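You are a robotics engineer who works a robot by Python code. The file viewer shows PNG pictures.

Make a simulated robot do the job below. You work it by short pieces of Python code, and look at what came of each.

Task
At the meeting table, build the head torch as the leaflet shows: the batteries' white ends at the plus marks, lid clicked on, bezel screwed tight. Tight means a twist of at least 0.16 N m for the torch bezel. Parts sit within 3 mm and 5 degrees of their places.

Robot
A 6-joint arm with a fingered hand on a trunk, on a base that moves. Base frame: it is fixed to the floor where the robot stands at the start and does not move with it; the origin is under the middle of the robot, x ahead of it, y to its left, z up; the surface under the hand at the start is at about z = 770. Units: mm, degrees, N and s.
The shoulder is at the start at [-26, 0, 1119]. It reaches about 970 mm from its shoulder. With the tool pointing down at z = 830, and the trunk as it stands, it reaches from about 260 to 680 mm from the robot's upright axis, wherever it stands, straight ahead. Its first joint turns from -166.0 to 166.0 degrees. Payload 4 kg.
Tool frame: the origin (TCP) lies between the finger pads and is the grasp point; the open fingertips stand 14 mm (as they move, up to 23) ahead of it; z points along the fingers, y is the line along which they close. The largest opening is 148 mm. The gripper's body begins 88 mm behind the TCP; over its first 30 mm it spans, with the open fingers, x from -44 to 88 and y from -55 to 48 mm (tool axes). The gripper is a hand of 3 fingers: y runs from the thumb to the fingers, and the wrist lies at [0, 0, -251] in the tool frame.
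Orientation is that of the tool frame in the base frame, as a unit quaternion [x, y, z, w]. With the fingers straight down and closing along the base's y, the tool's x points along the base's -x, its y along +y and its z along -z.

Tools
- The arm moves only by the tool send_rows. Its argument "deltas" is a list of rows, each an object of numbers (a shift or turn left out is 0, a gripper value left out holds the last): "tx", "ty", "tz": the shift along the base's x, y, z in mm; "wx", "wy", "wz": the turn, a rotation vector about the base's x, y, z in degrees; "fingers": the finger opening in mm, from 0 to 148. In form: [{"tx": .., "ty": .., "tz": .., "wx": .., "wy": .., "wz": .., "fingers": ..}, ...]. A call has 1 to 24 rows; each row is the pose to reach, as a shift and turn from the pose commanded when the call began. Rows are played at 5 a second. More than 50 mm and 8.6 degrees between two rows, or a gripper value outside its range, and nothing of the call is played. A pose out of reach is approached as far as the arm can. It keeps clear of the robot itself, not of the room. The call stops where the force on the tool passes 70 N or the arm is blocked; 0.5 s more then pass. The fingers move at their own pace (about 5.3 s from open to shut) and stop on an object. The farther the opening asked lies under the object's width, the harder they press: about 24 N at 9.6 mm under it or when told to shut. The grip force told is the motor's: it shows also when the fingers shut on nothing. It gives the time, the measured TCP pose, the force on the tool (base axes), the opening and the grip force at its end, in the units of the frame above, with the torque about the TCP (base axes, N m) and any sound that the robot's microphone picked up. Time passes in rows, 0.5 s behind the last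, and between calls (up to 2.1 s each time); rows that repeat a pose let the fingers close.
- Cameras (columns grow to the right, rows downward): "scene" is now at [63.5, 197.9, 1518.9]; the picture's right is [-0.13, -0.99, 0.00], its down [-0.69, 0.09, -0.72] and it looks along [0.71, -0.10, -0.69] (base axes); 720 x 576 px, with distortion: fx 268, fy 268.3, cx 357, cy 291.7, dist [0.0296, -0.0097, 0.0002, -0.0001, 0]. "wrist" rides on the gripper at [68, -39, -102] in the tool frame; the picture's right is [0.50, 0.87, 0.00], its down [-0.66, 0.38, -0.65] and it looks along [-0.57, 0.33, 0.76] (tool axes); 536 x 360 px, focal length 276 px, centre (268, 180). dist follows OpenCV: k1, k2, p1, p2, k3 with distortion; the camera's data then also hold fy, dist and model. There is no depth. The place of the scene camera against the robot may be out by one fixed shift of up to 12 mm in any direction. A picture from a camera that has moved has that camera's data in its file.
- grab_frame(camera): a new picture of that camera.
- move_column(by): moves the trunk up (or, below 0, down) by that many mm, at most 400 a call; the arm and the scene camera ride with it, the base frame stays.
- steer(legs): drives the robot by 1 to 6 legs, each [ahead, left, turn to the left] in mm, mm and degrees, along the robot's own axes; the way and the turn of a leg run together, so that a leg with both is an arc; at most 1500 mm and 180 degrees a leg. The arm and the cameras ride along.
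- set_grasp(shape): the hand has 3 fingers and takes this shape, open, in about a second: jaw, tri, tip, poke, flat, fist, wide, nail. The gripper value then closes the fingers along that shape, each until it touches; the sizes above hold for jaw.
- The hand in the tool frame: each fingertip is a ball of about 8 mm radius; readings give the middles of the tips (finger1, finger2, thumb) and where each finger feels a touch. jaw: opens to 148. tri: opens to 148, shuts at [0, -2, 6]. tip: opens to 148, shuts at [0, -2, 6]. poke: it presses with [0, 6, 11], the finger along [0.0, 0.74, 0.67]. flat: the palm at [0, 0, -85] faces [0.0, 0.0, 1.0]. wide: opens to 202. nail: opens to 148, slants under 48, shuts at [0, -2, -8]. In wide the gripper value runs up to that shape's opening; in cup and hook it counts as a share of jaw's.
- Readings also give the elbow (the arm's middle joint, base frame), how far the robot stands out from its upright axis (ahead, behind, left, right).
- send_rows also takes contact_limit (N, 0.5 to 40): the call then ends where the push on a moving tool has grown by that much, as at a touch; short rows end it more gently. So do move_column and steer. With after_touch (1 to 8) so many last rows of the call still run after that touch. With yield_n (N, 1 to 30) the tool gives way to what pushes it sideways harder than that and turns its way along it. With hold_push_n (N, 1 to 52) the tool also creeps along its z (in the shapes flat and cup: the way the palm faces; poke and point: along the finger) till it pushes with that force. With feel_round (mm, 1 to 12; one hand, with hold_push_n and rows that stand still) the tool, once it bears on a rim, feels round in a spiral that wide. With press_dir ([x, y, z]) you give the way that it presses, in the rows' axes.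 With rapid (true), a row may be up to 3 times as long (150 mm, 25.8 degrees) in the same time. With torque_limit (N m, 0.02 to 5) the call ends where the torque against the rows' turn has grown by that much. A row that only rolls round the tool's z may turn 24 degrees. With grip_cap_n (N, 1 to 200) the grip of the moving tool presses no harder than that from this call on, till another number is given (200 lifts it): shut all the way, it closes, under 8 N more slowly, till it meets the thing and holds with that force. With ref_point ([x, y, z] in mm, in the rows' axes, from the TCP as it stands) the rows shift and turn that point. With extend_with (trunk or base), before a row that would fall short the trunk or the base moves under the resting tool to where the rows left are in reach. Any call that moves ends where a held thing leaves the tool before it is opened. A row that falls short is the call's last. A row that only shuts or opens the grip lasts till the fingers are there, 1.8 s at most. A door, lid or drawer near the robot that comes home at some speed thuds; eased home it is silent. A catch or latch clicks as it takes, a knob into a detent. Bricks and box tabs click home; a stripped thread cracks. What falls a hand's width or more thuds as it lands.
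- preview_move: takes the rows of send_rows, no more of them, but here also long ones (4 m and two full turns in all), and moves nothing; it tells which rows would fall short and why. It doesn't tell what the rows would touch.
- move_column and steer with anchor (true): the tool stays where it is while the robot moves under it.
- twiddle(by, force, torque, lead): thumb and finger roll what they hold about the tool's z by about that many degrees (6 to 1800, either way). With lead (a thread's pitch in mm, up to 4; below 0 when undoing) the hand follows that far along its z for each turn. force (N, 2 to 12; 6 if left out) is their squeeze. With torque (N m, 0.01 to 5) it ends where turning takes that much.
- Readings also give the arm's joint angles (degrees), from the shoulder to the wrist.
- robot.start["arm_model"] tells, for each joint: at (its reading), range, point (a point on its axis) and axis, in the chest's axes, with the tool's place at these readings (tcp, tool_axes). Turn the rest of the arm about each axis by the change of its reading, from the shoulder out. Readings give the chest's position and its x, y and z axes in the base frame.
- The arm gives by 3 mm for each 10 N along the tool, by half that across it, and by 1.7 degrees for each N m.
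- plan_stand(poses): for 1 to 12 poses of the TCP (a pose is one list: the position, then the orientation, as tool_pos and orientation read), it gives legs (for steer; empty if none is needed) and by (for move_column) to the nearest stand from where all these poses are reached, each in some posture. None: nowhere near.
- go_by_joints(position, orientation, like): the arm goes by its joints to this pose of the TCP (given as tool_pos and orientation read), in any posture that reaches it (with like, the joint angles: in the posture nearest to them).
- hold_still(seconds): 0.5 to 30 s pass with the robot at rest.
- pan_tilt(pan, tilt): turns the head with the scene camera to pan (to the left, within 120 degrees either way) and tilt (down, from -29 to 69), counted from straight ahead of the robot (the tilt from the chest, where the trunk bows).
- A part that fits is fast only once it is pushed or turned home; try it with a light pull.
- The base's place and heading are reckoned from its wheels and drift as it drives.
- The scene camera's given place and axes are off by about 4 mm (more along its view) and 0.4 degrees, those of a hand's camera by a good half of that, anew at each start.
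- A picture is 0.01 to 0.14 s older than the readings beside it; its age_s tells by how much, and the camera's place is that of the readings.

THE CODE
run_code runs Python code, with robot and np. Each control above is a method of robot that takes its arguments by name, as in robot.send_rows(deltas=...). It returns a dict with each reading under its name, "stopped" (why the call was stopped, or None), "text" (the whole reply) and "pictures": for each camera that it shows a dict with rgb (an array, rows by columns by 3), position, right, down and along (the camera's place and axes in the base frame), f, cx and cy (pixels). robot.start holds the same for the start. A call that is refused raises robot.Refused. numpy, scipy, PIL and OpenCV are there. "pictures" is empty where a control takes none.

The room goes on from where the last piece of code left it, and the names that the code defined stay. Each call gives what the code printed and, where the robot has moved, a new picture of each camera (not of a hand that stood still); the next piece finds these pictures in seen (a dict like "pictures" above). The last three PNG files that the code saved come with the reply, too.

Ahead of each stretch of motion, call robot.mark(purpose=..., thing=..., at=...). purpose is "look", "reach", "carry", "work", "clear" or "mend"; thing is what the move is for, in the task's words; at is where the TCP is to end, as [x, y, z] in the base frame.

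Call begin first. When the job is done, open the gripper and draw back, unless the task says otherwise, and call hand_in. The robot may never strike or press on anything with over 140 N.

Request:
begin()

```text
The code runs in /workdir/runs/start0.
t: 0.0
tool_pos: [343.6, -36.1, 1031.3]
orientation: [-0.001, 1.0, 0.0, 0.001]
ft_force: [0.2, 0.7, 0.1]
ft_torque: [0.05, 0.0, -0.01]
grip_width: 148.3
grip_force: 0.0
shape: jaw
fingertips: [[70.8, 41.0, 6.2], [-71.1, 41.2, 5.6], [-0.3, -81.8, 5.1]]
joint angles: [5.9, 0.0, 0.0, 124.0, 1.1, 48.1, -96.6]
elbow: [62.3, -5.6, 1487.0]
trunk travel left (down, up): [-269.0, 48.0]
robot x, y, heading: [-1.4, -2.5, -0.1]
stands out: [426.0, 282.0, 345.0, 260.0]
chest position: [-56.1, -0.6, 1124.1]
chest axes: [[0.9904, 0.0, -0.1381], [0.0, 1.0, 0.0], [0.1381, 0.0, 0.9904]]
head pan, tilt: [-7.6, 44.0]
at 0 s; pictures: scene, wrist
```

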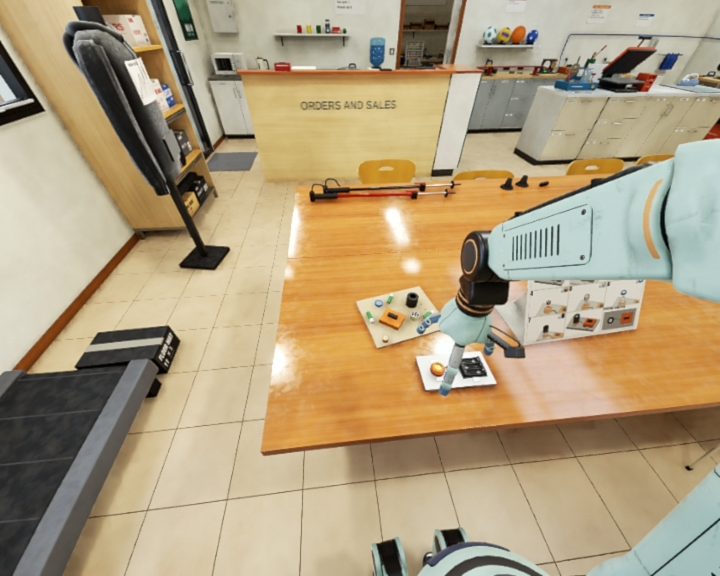

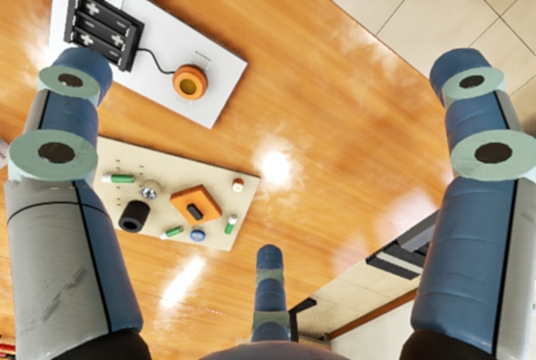

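```python
from PIL import Image
import cv2, json
print(robot.start.keys())
print(robot.start['text'])
print(robot.start['arm_model'])
P=robot.start['pictures']
for k,v in P.items():
    print(k,{a:b for a,b in v.items() if a!='rgb'})
def crop(p,box,s,name):
    im=Image.fromarray(p['rgb'] if isinstance(p,dict) else p).crop(box)
    im=im.resize((int(im.width*s),int(im.height*s)),Image.BICUBIC); im.save(name)
crop(P['scene'],(340,270,520,400),6,'a.png')
crop(P['scene'],(490,260,660,360),7,'b.png')
crop(P['wrist'],(40,0,290,260),4,'c.png')
```

```text
dict_keys(['stopped', 'text', 't', 'tool_pos', 'orientation', 'ft_force', 'ft_torque', 'grip_width', 'grip_force', 'shape', 'fingertips', 'joint angles', 'elbow', 'trunk travel left (down, up)', 'robot x, y, heading', 'stands out', 'chest position', 'chest axes', 'head pan, tilt', 'pictures', 'arm_model'])
t: 0.0
tool_pos: [343.6, -36.1, 1031.3]
orientation: [-0.001, 1.0, 0.0, 0.001]
ft_force: [0.2, 0.7, 0.1]
ft_torque: [0.05, 0.0, -0.01]
grip_width: 148.3
grip_force: 0.0
shape: jaw
fingertips: [[70.8, 41.0, 6.2], [-71.1, 41.2, 5.6], [-0.3, -81.8, 5.1]]
joint angles: [5.9, 0.0, 0.0, 124.0, 1.1, 48.1, -96.6]
elbow: [62.3, -5.6, 1487.0]
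trunk travel left (down, up): [-269.0, 48.0]
robot x, y, heading: [-1.4, -2.5, -0.1]
stands out: [426.0, 282.0, 345.0, 260.0]
chest position: [-56.1, -0.6, 1124.1]
chest axes: [[0.9904, 0.0, -0.1381], [0.0, 1.0, 0.0], [0.1381, 0.0, 0.9904]]
head pan, tilt: [-7.6, 44.0]
{'at': [5.92, -0.01, 0.0, 124.03, 1.1, 48.09, -96.59], 'range': [[-164.0, 164.0], [-84.0, 118.0], [0.0, 0.0], [2.0, 147.0], [-164.0, 164.0], [-115.0, 115.0], [-172.0, 172.0]], 'point': [[30.0, 0.0, -167.5], [30.0, 0.0, 0.0], [30.0, 0.0, 112.3], [67.7, -3.9, 374.4], [180.1, -15.6, 344.1], [373.8, -35.7, 212.6], [383.5, -35.7, 143.2]], 'axis': [[0.0, 0.0, -1.0], [0.1032, 0.9947, 0.0], [0.0, 0.0, 0.0], [0.1032, 0.9947, 0.0], [0.8244, -0.0856, -0.5595], [0.1139, 0.9934, 0.0159], [0.1381, 0.0, -0.9904]], 'slides': [False, False, False, False, False, False, False], 'tcp': [408.4, -35.7, -35.7], 'tool_axes': [[-0.9904, 0.0001, -0.1381], [0.0001, 1.0, 0.0], [0.1381, 0.0, -0.9904]]}
scene {'position': array([  63.5,  197.9, 1518.9]), 'right': array([-0.1321, -0.9912,  0.    ]), 'down': array([-0.6888,  0.0918, -0.7191]), 'along': array([ 0.7128, -0.095 , -0.6949]), 'f': 268.0, 'cx': 357.0, 'cy': 291.7, 'fy': 268.3, 'dist': array([ 0.0296, -0.0097,  0.0002, -0.0001,  0.    ]), 'model': 'radial', 'age_s': 0.039}
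wrist {'position': array([ 275.7,  -76.3, 1132.8]), 'right': array([-0.5011,  0.8654, -0.0018]), 'down': array([0.654 , 0.3801, 0.6542]), 'along': array([ 0.5668,  0.3265, -0.7564]), 'f': 276.2, 'cx': 268.0, 'cy': 180.0, 'age_s': 0.043}
at 0 s; pictures: a.png, b.png, c.png
```

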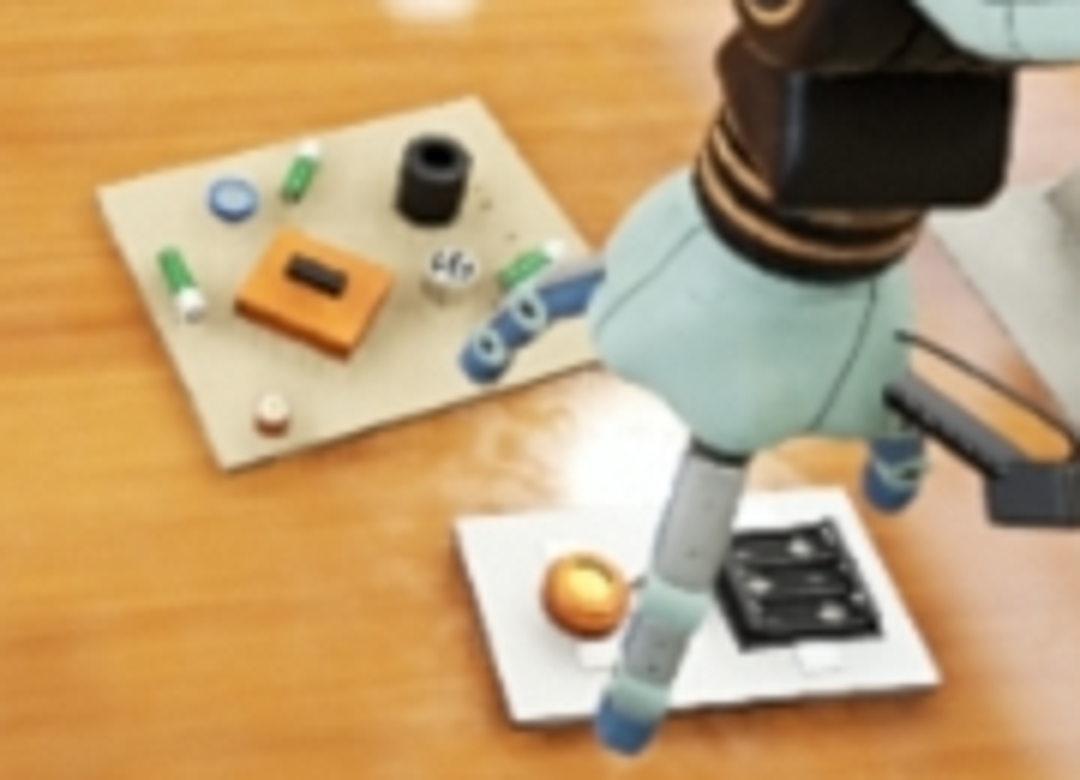

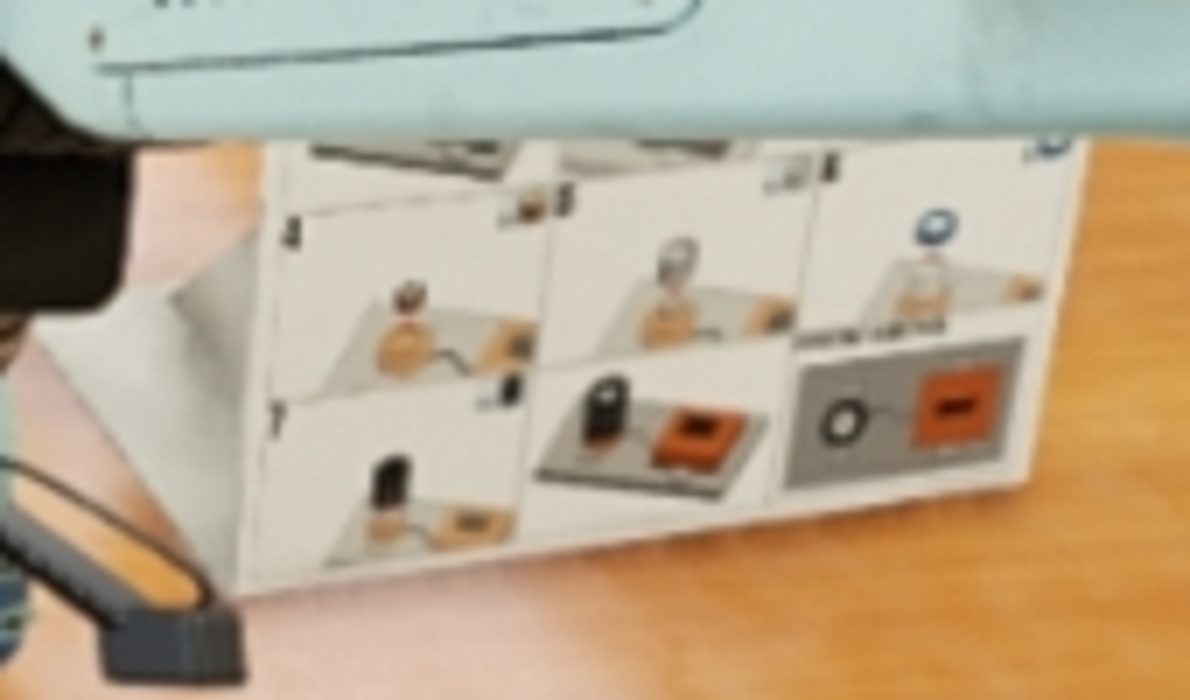

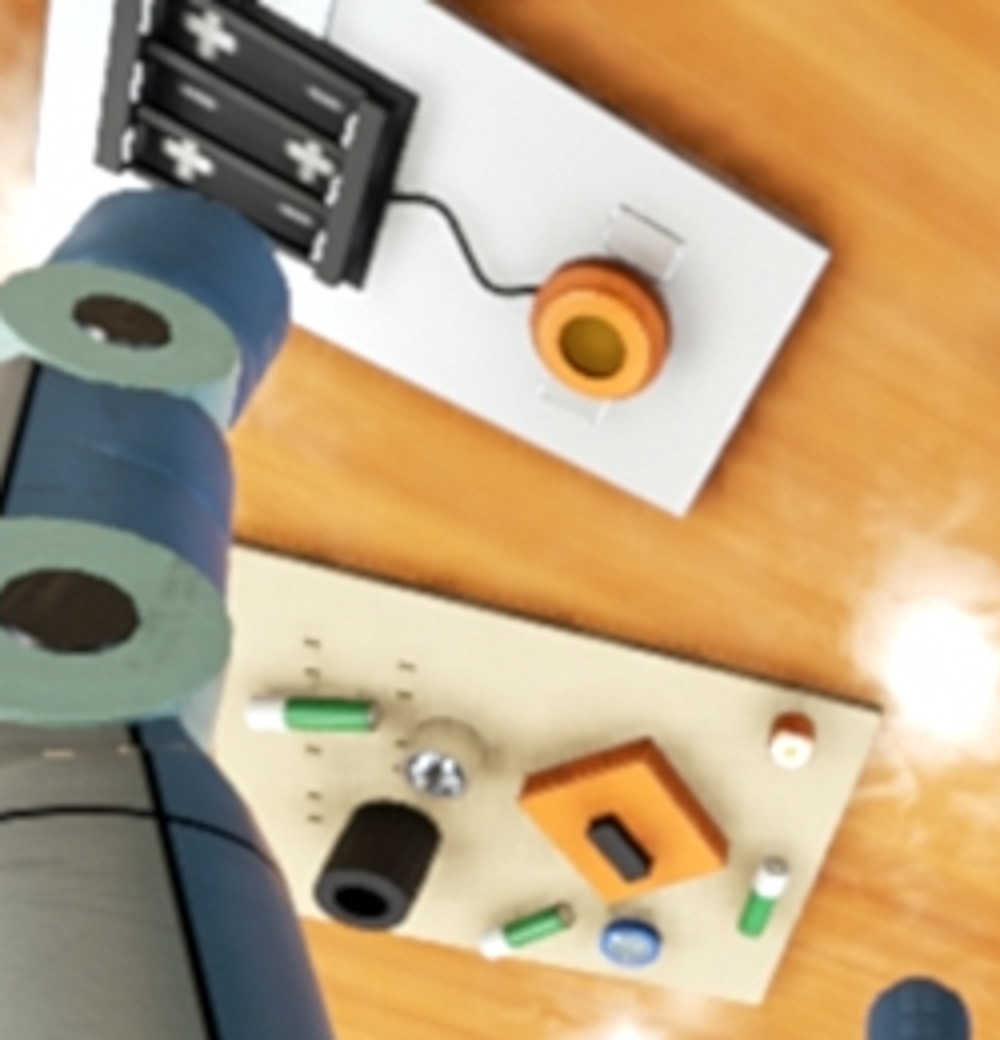

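```python
from scipy.spatial.transform import Rotation as R
def ray(p,u,v):
    if 'dist' in p:
        K=np.array([[p['f'],0,p['cx']],[0,p.get('fy',p['f']),p['cy']],[0,0,1]])
        x,y=cv2.undistortPoints(np.array([[[u,v]]],float),K,np.array(p['dist'],float))[0,0]
    else:
        x=(u-p['cx'])/p['f']; y=(v-p['cy'])/p['f']
    d=x*np.array(p['right'])+y*np.array(p['down'])+np.array(p['along'])
    return np.array(p['position'],float),d/np.linalg.norm(d)
def onz(p,u,v,z):
    o,d=ray(p,u,v); return o+d*(z-o[2])/d[2]
def proj(p,X):
    X=np.atleast_2d(np.array(X,float))-p['position']
    c=np.stack([X@p['right'],X@p['down'],X@p['along']],1)
    x=c[:,0]/c[:,2]; y=c[:,1]/c[:,2]
    if 'dist' in p:
        k1,k2,p1,p2,k3=p['dist']; r2=x*x+y*y; g=1+k1*r2+k2*r2*r2+k3*r2**3
        x,y=x*g+2*p1*x*y+p2*(r2+2*x*x), y*g+p1*(r2+2*y*y)+2*p2*x*y
    return np.stack([p['cx']+p['f']*x,p['cy']+p.get('fy',p['f'])*y],1)
def tri(*obs):
    A=np.zeros((3,3));b=np.zeros(3);rs=[]
    for p,u,v in obs:
        o,d=ray(p,u,v);M=np.eye(3)-np.outer(d,d);A+=M;b+=M@o;rs.append((o,M))
    X=np.linalg.solve(A,b)
    return X,[np.linalg.norm(M@(X-o)) for o,M in rs]
np.set_printoptions(precision=1,suppress=True)
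S0=P['scene'];W0=P['wrist']
sa=lambda x,y:(340+(x+.5)/6-.5,270+(y+.5)/6-.5)
wc=lambda x,y:(40+(x+.5)/4-.5,(y+.5)/4-.5)
for n,a,c in [('tray c1',(224,468),(882,710)),('tray c2',(98,190),(760,1003)),('board1',(455,522),(683,516)),('board2',(514,722),(830,255)),('housing',(587,580),(594,345)),('led',(271,408),(791,750)),('refl',(452,266),(436,772)),('bezel',(437,155),(358,898)),('lens',(232,196),(631,943)),('lidh',(317,269),(620,850)),('lidc',(348,345),(652,752))]:
    print(n,*tri((S0,*sa(*a)),(W0,*wc(*c))))
sb=lambda x,y:(490+x/7,260+y/7)
print(onz(S0,*sb(240,595),770),onz(S0,*sb(1028,482),770),onz(S0,*sb(20,325),770))
print(onz(S0,262,452,770),onz(S0,719,403,770))
```

```text
tray c1 [555.3  66.2 768.8] [np.float64(4.568320867402834), np.float64(4.568320867403031)]
tray c2 [772.5 108.8 772.3] [np.float64(3.7402150009316677), np.float64(3.7402150009317494)]
board1 [499.7 -46.2 781.3] [np.float64(3.3109179031119558), np.float64(3.3109179031119895)]
board2 [388.5 -41.8 787. ] [np.float64(2.7617714782896328), np.float64(2.7617714782896816)]
housing [444.2 -93.8 805.1] [np.float64(4.365936933165103), np.float64(4.365936933164911)]
led [580.1  36.3 786.3] [np.float64(3.686708623132771), np.float64(3.6867086231328416)]
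refl [669.4 -92.4 785.6] [np.float64(3.4741016489578), np.float64(3.4741016489577494)]
bezel [ 746.  -102.3  804. ] [np.float64(2.852773992076638), np.float64(2.8527739920766773)]
lens [751.2  25.9 777.5] [np.float64(3.812305564758873), np.float64(3.8123055647589537)]
lidh [666.8  -7.8 796.2] [np.float64(4.940649890733649), np.float64(4.940649890733613)]
lidc [614.9 -15.3 785.8] [np.float64(6.340799895882614), np.float64(6.340799895882525)]
[ 507.6 -419.3  770. ] [ 521.2 -839.   770. ] [ 684.6 -403.1  770. ]
[299.3 402.8 770. ] [ 259.6 -841.2  770. ]
at 0 s; pictures: none, as the robot has not moved
```

```python
def Q(yaw,tilt=None):
    r=R.from_euler('z',yaw,degrees=True)*R.from_quat([0,1,0,0])
    if tilt is not None: r=R.from_rotvec(tilt,degrees=True)*r
    return r
for n,a,b in [('A',(248,712),(378,716)),('B',(485,948),(570,912)),('C',(775,860),(750,935))]:
    w=onz(W0,*wc(*a),778);g=onz(W0,*wc(*b),778);d=w-g
    print(n,(w+g)/2,np.linalg.norm(d),np.degrees(np.arctan2(d[1],d[0])))
for n,a in [('+',(210,33)),('-',(325,98)),('-',(198,97)),('+',(310,160)),('+',(186,157)),('-',(297,215))]:
    print(n,onz(W0,*wc(*a),783))
poses=[[760,-20,780]+list(Q(-90).as_quat()),[746,-102,800]+list(Q(-90).as_quat()),[445,-200,790]+list(Q(-90).as_quat()),[445,-90,880]+list(Q(-90).as_quat()),[760,-20,870]+list(Q(-90).as_quat())]
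print(robot.plan_stand(poses=poses))
print(robot.preview_move(deltas=[dict(tx=300,ty=-100,tz=-150,wz=-90),dict(tx=320,ty=-100,tz=-250,wz=-90),dict(tx=420,ty=0,tz=-250,wz=-90)])['text'])
crop(W0,(55,0,155,85),10,'a.png')
crop(W0,(95,165,255,255),7,'b.png')
crop(S0,(240,380,720,576),2.5,'c.png')
```

```text
A [ 665.4 -144.7  778. ] 54.26499059959828 -62.18642481706921
B [761.7 -22.7 778. ] 57.66798830845459 -29.72382076359992
C [679.1  70.2 778. ] 59.366295408786335 -166.98036240956867
+ [ 419.6 -215.1  783. ]
- [ 420.2 -184.8  783. ]
- [ 437.9 -215.8  783. ]
+ [ 439.1 -185.4  783. ]
+ [ 456.3 -216.8  783. ]
- [ 456.9 -185.9  783. ]
{'stopped': None, 'text': 'legs: [[225.0, 0.0, 0.0]]\nby: -200.0', 'legs': [[225.0, 0.0, 0.0]], 'by': -200.0, 'pictures': {}}
would fall short: row 3 (row 3: the arm is stretched; short by 113.0 mm and 0.0 degrees; no clear posture reaches the last pose from here; it does with the base 200.0 mm ahead and 0.0 to the left; with extend_with the robot looks for a place from which the rows are in reach)
fingertips at the last pose, as now bent (base frame): [[805.0, 35.0, 776.0], [805.0, -107.0, 776.0], [682.0, -36.0, 776.0]]
at 0 s; pictures: scene, wrist, a.png, b.png, c.png
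```

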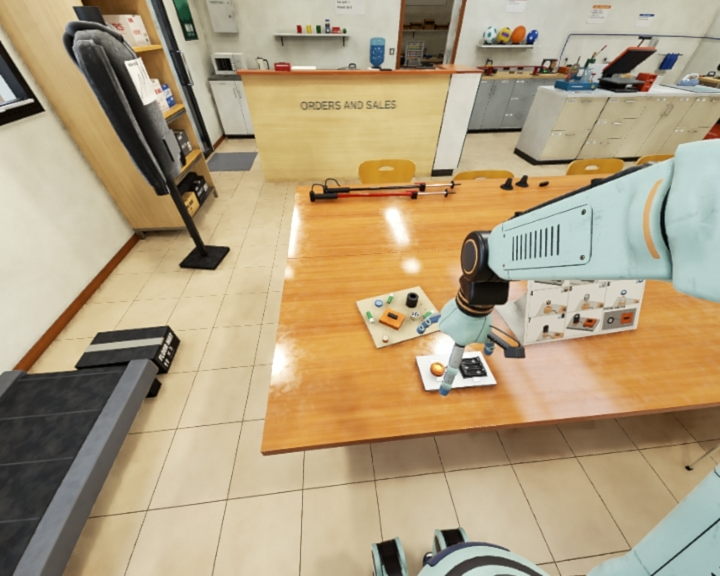

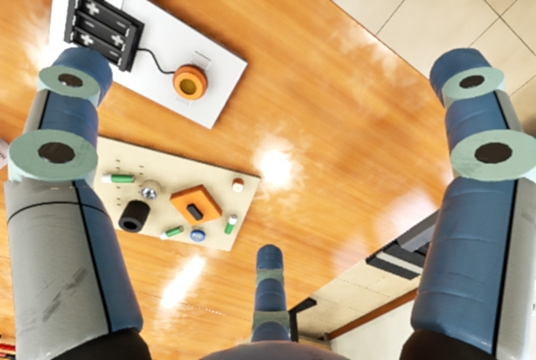

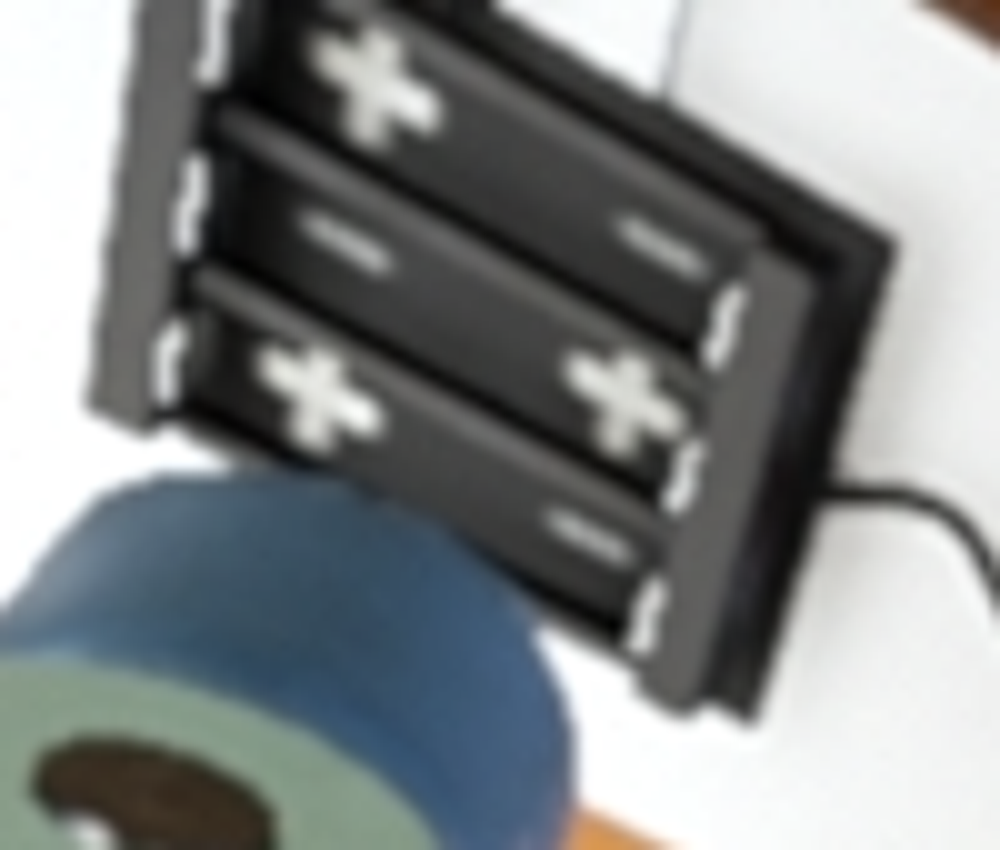

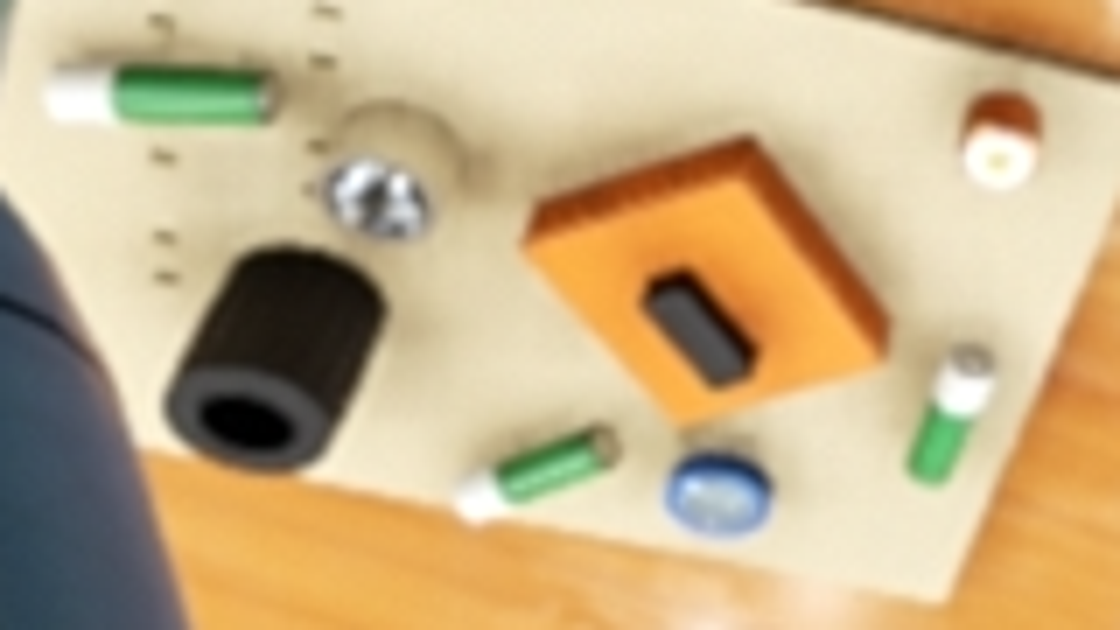

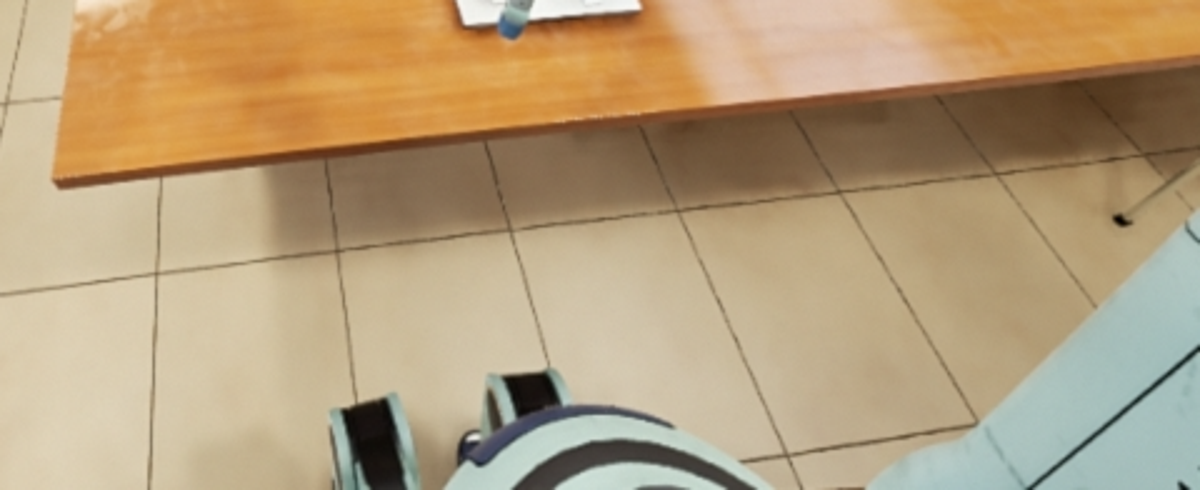

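```python
for x in (660,680,700,720,740,762):
    r=robot.plan_stand(poses=[[x,-20,785]+list(Q(-60).as_quat())]); print(x,r['legs'],r['by'])
for z in (785,850,900):
  for x in (660,675,690,700):
    t=robot.preview_move(deltas=[dict(tx=x-343.6,ty=16,tz=z-1031.3,wz=-60)])['text']; print(x,z,t[:110].replace('\n',' '))
for px in [(385,540),(450,530),(470,542),(520,553),(420,572),(630,550),(719,465)]:
    print(px,[onz(S0,*px,z) for z in (0,400,770,950,1120)])
print(onz(S0,400,437,770),onz(S0,550,421,770))
```

```text
660 [[150.0, 0.0, 0.0]] 0.0
680 [[150.0, 0.0, 0.0]] 0.0
700 [[150.0, 0.0, 0.0]] 0.0
720 [[225.0, 0.0, 0.0]] -200.0
740 [[225.0, 0.0, 0.0]] -200.0
762 [[225.0, 0.0, 0.0]] -200.0
660 785 every row is in reach fingertips at the last pose, as now bent (base frame): [[660.0, 62.0, 779.0], [731.0, -6
675 785 every row is in reach fingertips at the last pose, as now bent (base frame): [[675.0, 62.0, 779.0], [746.0, -6
690 785 every row is in reach fingertips at the last pose, as now bent (base frame): [[690.0, 62.0, 779.0], [761.0, -6
700 785 would fall short: row 1 (row 1: the arm is stretched; short by 8.0 mm and 1.0 degrees; no clear posture reache
660 850 every row is in reach fingertips at the last pose, as now bent (base frame): [[660.0, 62.0, 844.0], [731.0, -6
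675 850 every row is in reach fingertips at the last pose, as now bent (base frame): [[675.0, 62.0, 844.0], [746.0, -6
690 850 every row is in reach fingertips at the last pose, as now bent (base frame): [[690.0, 62.0, 844.0], [761.0, -6
700 850 would fall short: row 1 (row 1: the arm is stretched; short by 3.0 mm and 0.0 degrees; no clear posture reache
660 900 every row is in reach fingertips at the last pose, as now bent (base frame): [[660.0, 62.0, 894.0], [731.0, -6
675 900 every row is in reach fingertips at the last pose, as now bent (base frame): [[675.0, 62.0, 894.0], [746.0, -6
690 900 every row is in reach fingertips at the last pose, as now bent (base frame): [[690.0, 62.0, 894.0], [761.0, -6
700 900 would fall short: row 1 (row 1: the arm is stretched; short by 4.0 mm and 0.0 degrees; no clear posture reache
(385, 540) [array([146.1,  70.2,   0. ]), array([124.4, 103.8, 400. ]), array([104.2, 134.9, 770. ]), array([ 94.5, 150.1, 950. ]), array([  85.2,  164.4, 1120. ])]
(450, 530) [array([ 141. , -207.4,    0. ]), array([ 120.6, -100.7,  400. ]), array([101.7,  -1.9, 770. ]), array([ 92.5,  46.1, 950. ]), array([  83.8,   91.5, 1120. ])]
(470, 542) [array([  95.5, -274.8,    0. ]), array([  87.1, -150.3,  400. ]), array([ 79.3, -35.1, 770. ]), array([ 75.5,  20.9, 950. ]), array([  71.9,   73.8, 1120. ])]
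(520, 553) [array([  39.4, -459.8,    0. ]), array([  45.7, -286.6,  400. ]), array([  51.6, -126.4,  770. ]), array([ 54.5, -48.4, 950. ]), array([  57.2,   25.2, 1120. ])]
(420, 572) [array([ 40. , -45.7,   0. ]), array([ 46.2,  18.5, 400. ]), array([ 51.9,  77.8, 770. ]), array([ 54.7, 106.7, 950. ]), array([  57.3,  133.9, 1120. ])]
(630, 550) [array([ -11.6, -905.7,    0. ]), array([   8.2, -615.1,  400. ]), array([  26.5, -346.2,  770. ]), array([  35.4, -215.5,  950. ]), array([  43.8,  -91.9, 1120. ])]
(719, 465) [array([  197. , -1586.1,     0. ]), array([  161.9, -1116.3,   400. ]), array([ 129.3, -681.7,  770. ]), array([ 113.5, -470.3,  950. ]), array([  98.6, -270.6, 1120. ])]
[286.5  57.  770. ] [ 275.1 -347.2  770. ]
at 0 s; pictures: scene, wrist
```

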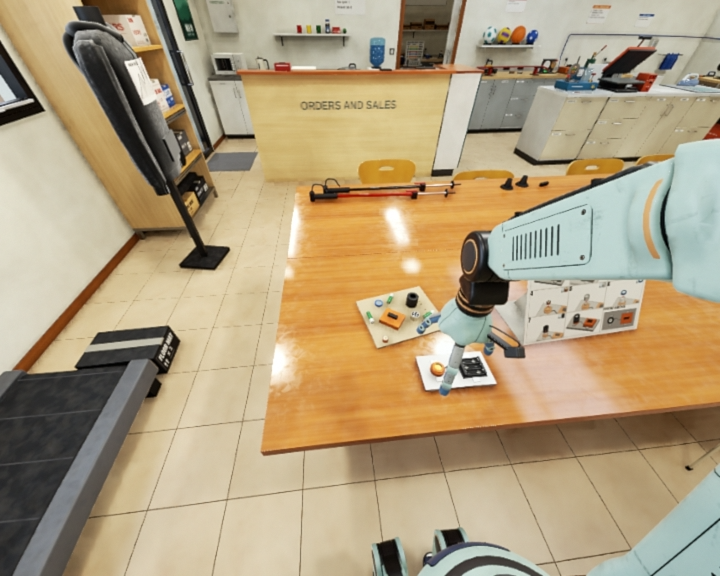

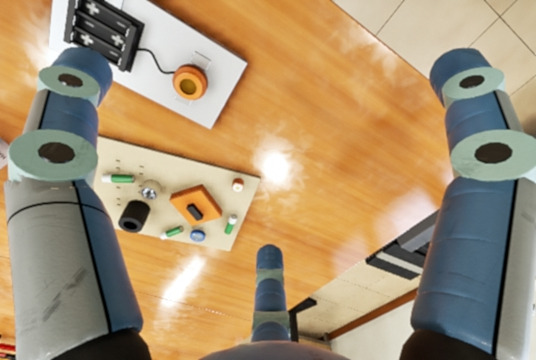

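```python
robot.mark(purpose="reach",thing="batteries",at=[474,-36,1031])
r=robot.steer(legs=[[130,0,0]]); print(r['text'])
```

```text
t: 1.6
tool_pos: [475.6, -35.1, 1032.0]
orientation: [0.0, 1.0, 0.0, 0.001]
ft_force: [0.4, 0.2, 0.3]
ft_torque: [0.02, -0.01, 0.04]
grip_width: 148.3
grip_force: 0.1
shape: jaw
fingertips: [[70.8, 41.0, 6.2], [-71.1, 41.2, 5.6], [-0.3, -81.8, 5.1]]
joint angles: [5.9, 0.0, 0.0, 124.0, 1.1, 48.1, -96.6]
elbow: [195.8, -4.7, 1483.9]
trunk travel left (down, up): [-269.0, 48.0]
robot x, y, heading: [131.4, -1.7, -0.0]
stands out: [427.0, 281.0, 345.0, 260.0]
chest position: [76.0, -0.8, 1123.3]
chest axes: [[0.9903, -0.0012, -0.1386], [0.0012, 1.0, 0.0], [0.1386, -0.0002, 0.9903]]
head pan, tilt: [-7.6, 44.0]
at 2 s; pictures: scene, wrist
```

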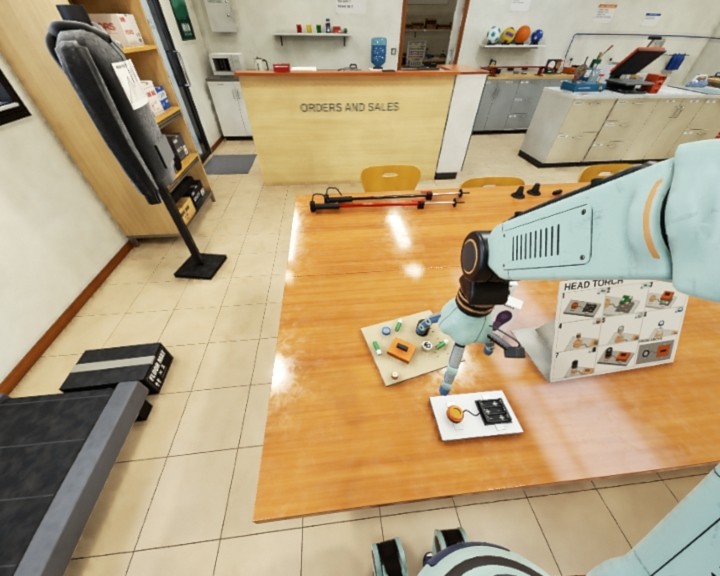

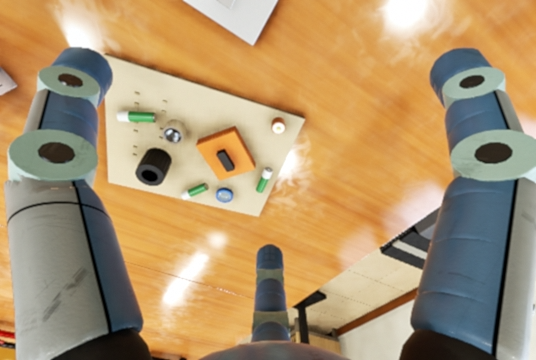

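```python
def grab(cam,n=4):
    ps=[robot.grab_frame(camera=cam)['pictures'][cam] for _ in range(n)]
    p=dict(ps[-1]); p['rgb']=np.mean([q['rgb'].astype(float) for q in ps],0).round().astype(np.uint8)
    return p
def crop(p,box,s,name):
    im=Image.fromarray(p['rgb'] if isinstance(p,dict) else p).crop(box)
    im=im.resize((int(im.width*s),int(im.height*s)),Image.LANCZOS); im.save(name)
S1=grab('scene');W1=grab('wrist')
print(np.abs(S1['rgb'].astype(int)-seen['scene']['rgb']).mean())
crop(S1,(540,270,700,390),8,'a.png')
crop(S1,(420,380,530,450),10,'b.png')
crop(W1,(100,80,310,220),6,'c.png')
```

```text
0.6496728716563785
at 2 s; pictures: a.png, b.png, c.png
```

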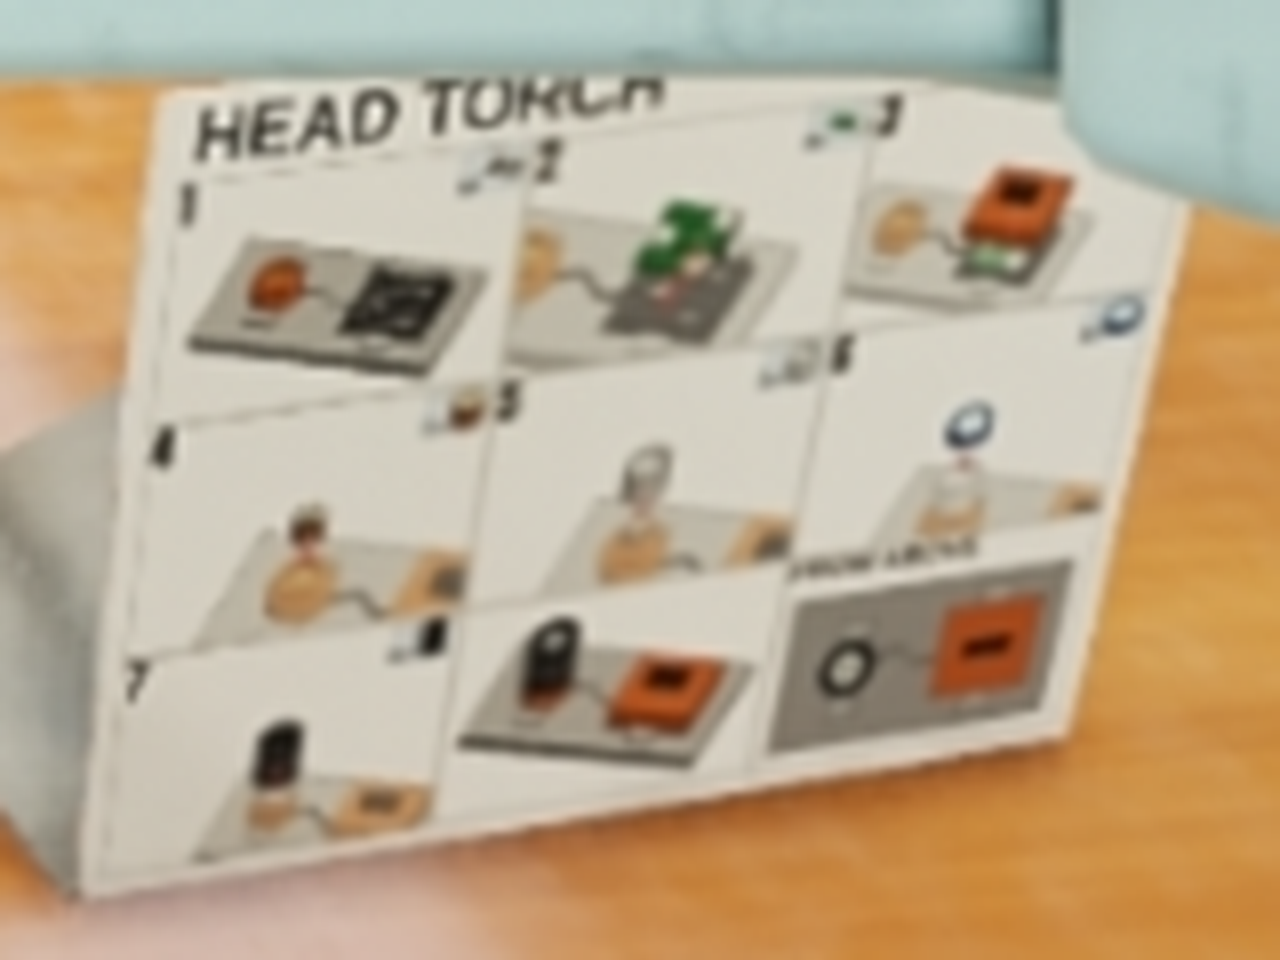

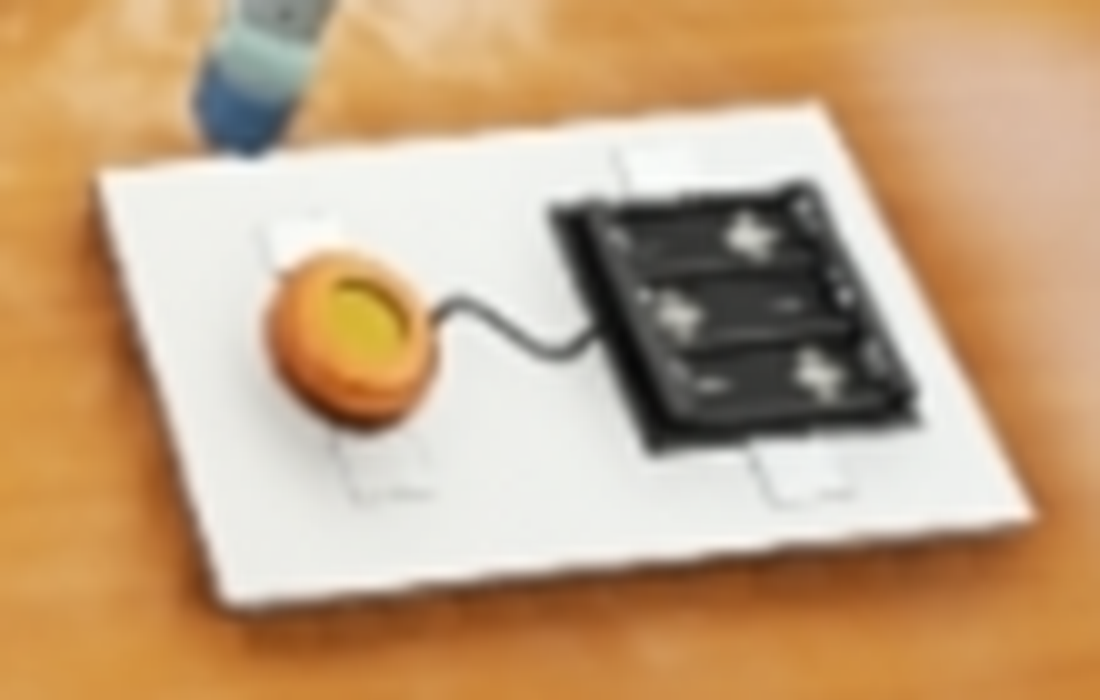

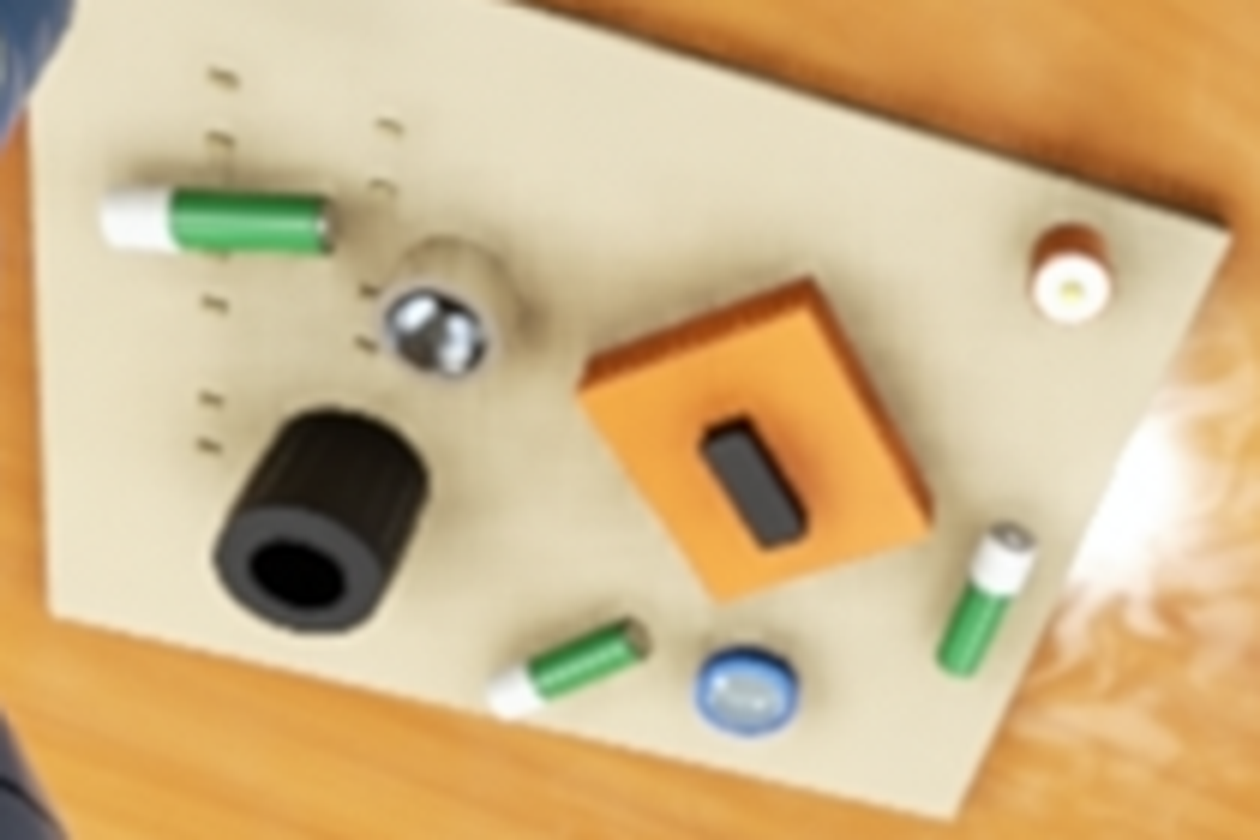

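```python
def C(box,s): return lambda x,y:(box[0]+(x+.5)/s-.5,box[1]+(y+.5)/s-.5)
w0=C((95,165),7);w1=C((100,80),6)
for n,a,b in [('tray c2',(945,603),(955,820)),('A mid',(115,93),(172,219)),('A end',(268,97),(325,225)),('B mid',(500,487),(532,682)),('B end',(604,446),(636,639)),('C end',(970,358),(1010,538)),('led',(999,160),(1072,289)),('refl',(379,199),(436,333)),('bezel',(247,420),(298,573)),('lens',(719,498),(747,694)),('lid1',(522,245),(577,389)),('lid2',(680,427),(720,603)),('lid3',(884,356),(932,532)),('lidb',(750,133),(810,275)),('lidh',(697,333),(753,487))]:
    print(n,*tri((W0,*w0(*a)),(W1,*w1(*b))))
print(tri((W0,*wc(882,710)),(W1,*w1(1232,235))))
print(tri((W0,*wc(683,516)),(W1,253,45)))
def ortho(p,c,half,z,s,name=None,grid=10):
    # top view: up=+x, left=+y
    n=int(2*half*s); g=(np.arange(n)+.5)/s-half
    XX,YY=np.meshgrid(c[0]-g,c[1]-g,indexing='ij')
    uv=proj(p,np.stack([XX.ravel(),YY.ravel(),np.full(n*n,z)],1)).astype(np.float32)
    im=cv2.remap(p['rgb'],uv[:,0].reshape(n,n),uv[:,1].reshape(n,n),cv2.INTER_CUBIC)
    if grid:
        ov=im.copy()
        for x in np.arange(np.ceil((c[0]-half)/grid)*grid,c[0]+half,grid):
            i=int(round((c[0]+half-x)*s-.5)); cv2.line(ov,(0,i),(n,i),(255,0,0),1); cv2.putText(ov,'%d'%x,(2,i-2),0,.45,(255,0,0),1); cv2.putText(im,'%d'%x,(2,i-2),0,.45,(255,0,0),1)
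        for y in np.arange(np.ceil((c[1]-half)/grid)*grid,c[1]+half,grid):
            j=int(round((c[1]+half-y)*s-.5)); cv2.line(ov,(j,0),(j,n),(255,0,0),1); cv2.putText(ov,'%d'%y,(j+2,12),0,.45,(255,0,0),1); cv2.putText(im,'%d'%y,(j+2,12),0,.45,(255,0,0),1)
        im=cv2.addWeighted(im,.65,ov,.35,0)
    if name: Image.fromarray(im).save(name)
    return im
ortho(W1,(670,-40),150,780,3.5,'a.png',20)
ortho(W0,(440,-150),100,783,5.5,'b.png',10)
crop(S1,(480,290,560,380),8,'c.png')
```

```text
tray c2 [760.5 107.4 778.2] [np.float64(0.8718201434500349), np.float64(0.8718201434499799)]
A mid [ 662.1 -151.9  785.4] [np.float64(1.2711428803489193), np.float64(1.271142880348891)]
A end [ 647.2 -120.9  783.7] [np.float64(1.009494851504203), np.float64(1.0094948515041888)]
B mid [759.4 -30.7 788. ] [np.float64(0.8157090841919856), np.float64(0.8157090841920317)]
B end [734.  -10.  782.6] [np.float64(0.8136583161208586), np.float64(0.8136583161208227)]
C end [650.3  64.3 781.2] [np.float64(1.044253030682592), np.float64(1.0442530306826796)]
led [571.2  35.7 792.2] [np.float64(1.0314244162218453), np.float64(1.0314244162218233)]
refl [653.7 -89.1 796.1] [np.float64(0.8701140140787837), np.float64(0.8701140140788133)]
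bezel [720.3 -97.  819.7] [np.float64(0.9404700887609961), np.float64(0.9404700887609994)]
lens [733.8  24.9 787.4] [np.float64(0.6792098216790438), np.float64(0.6792098216791063)]
lid1 [652.7 -54.7 795.4] [np.float64(0.7914369511945234), np.float64(0.7914369511945246)]
lid2 [697.2   2.2 797. ] [np.float64(0.6543543886018062), np.float64(0.6543543886018229)]
lid3 [653.9  42.1 788.1] [np.float64(1.5980026243425405), np.float64(1.5980026243424679)]
lidb [606.5 -16.4 777.4] [np.float64(1.0228320834305171), np.float64(1.0228320834304716)]
lidh [652.8  -7.6 803. ] [np.float64(1.0874375681294786), np.float64(1.0874375681294413)]
(array([550. ,  68. , 769.2]), [np.float64(2.170609256221504), np.float64(2.1706092562215216)])
(array([496.6, -44.5, 780.2]), [np.float64(1.5437979780871827), np.float64(1.5437979780871776)])
at 2 s; pictures: a.png, b.png, c.png
```

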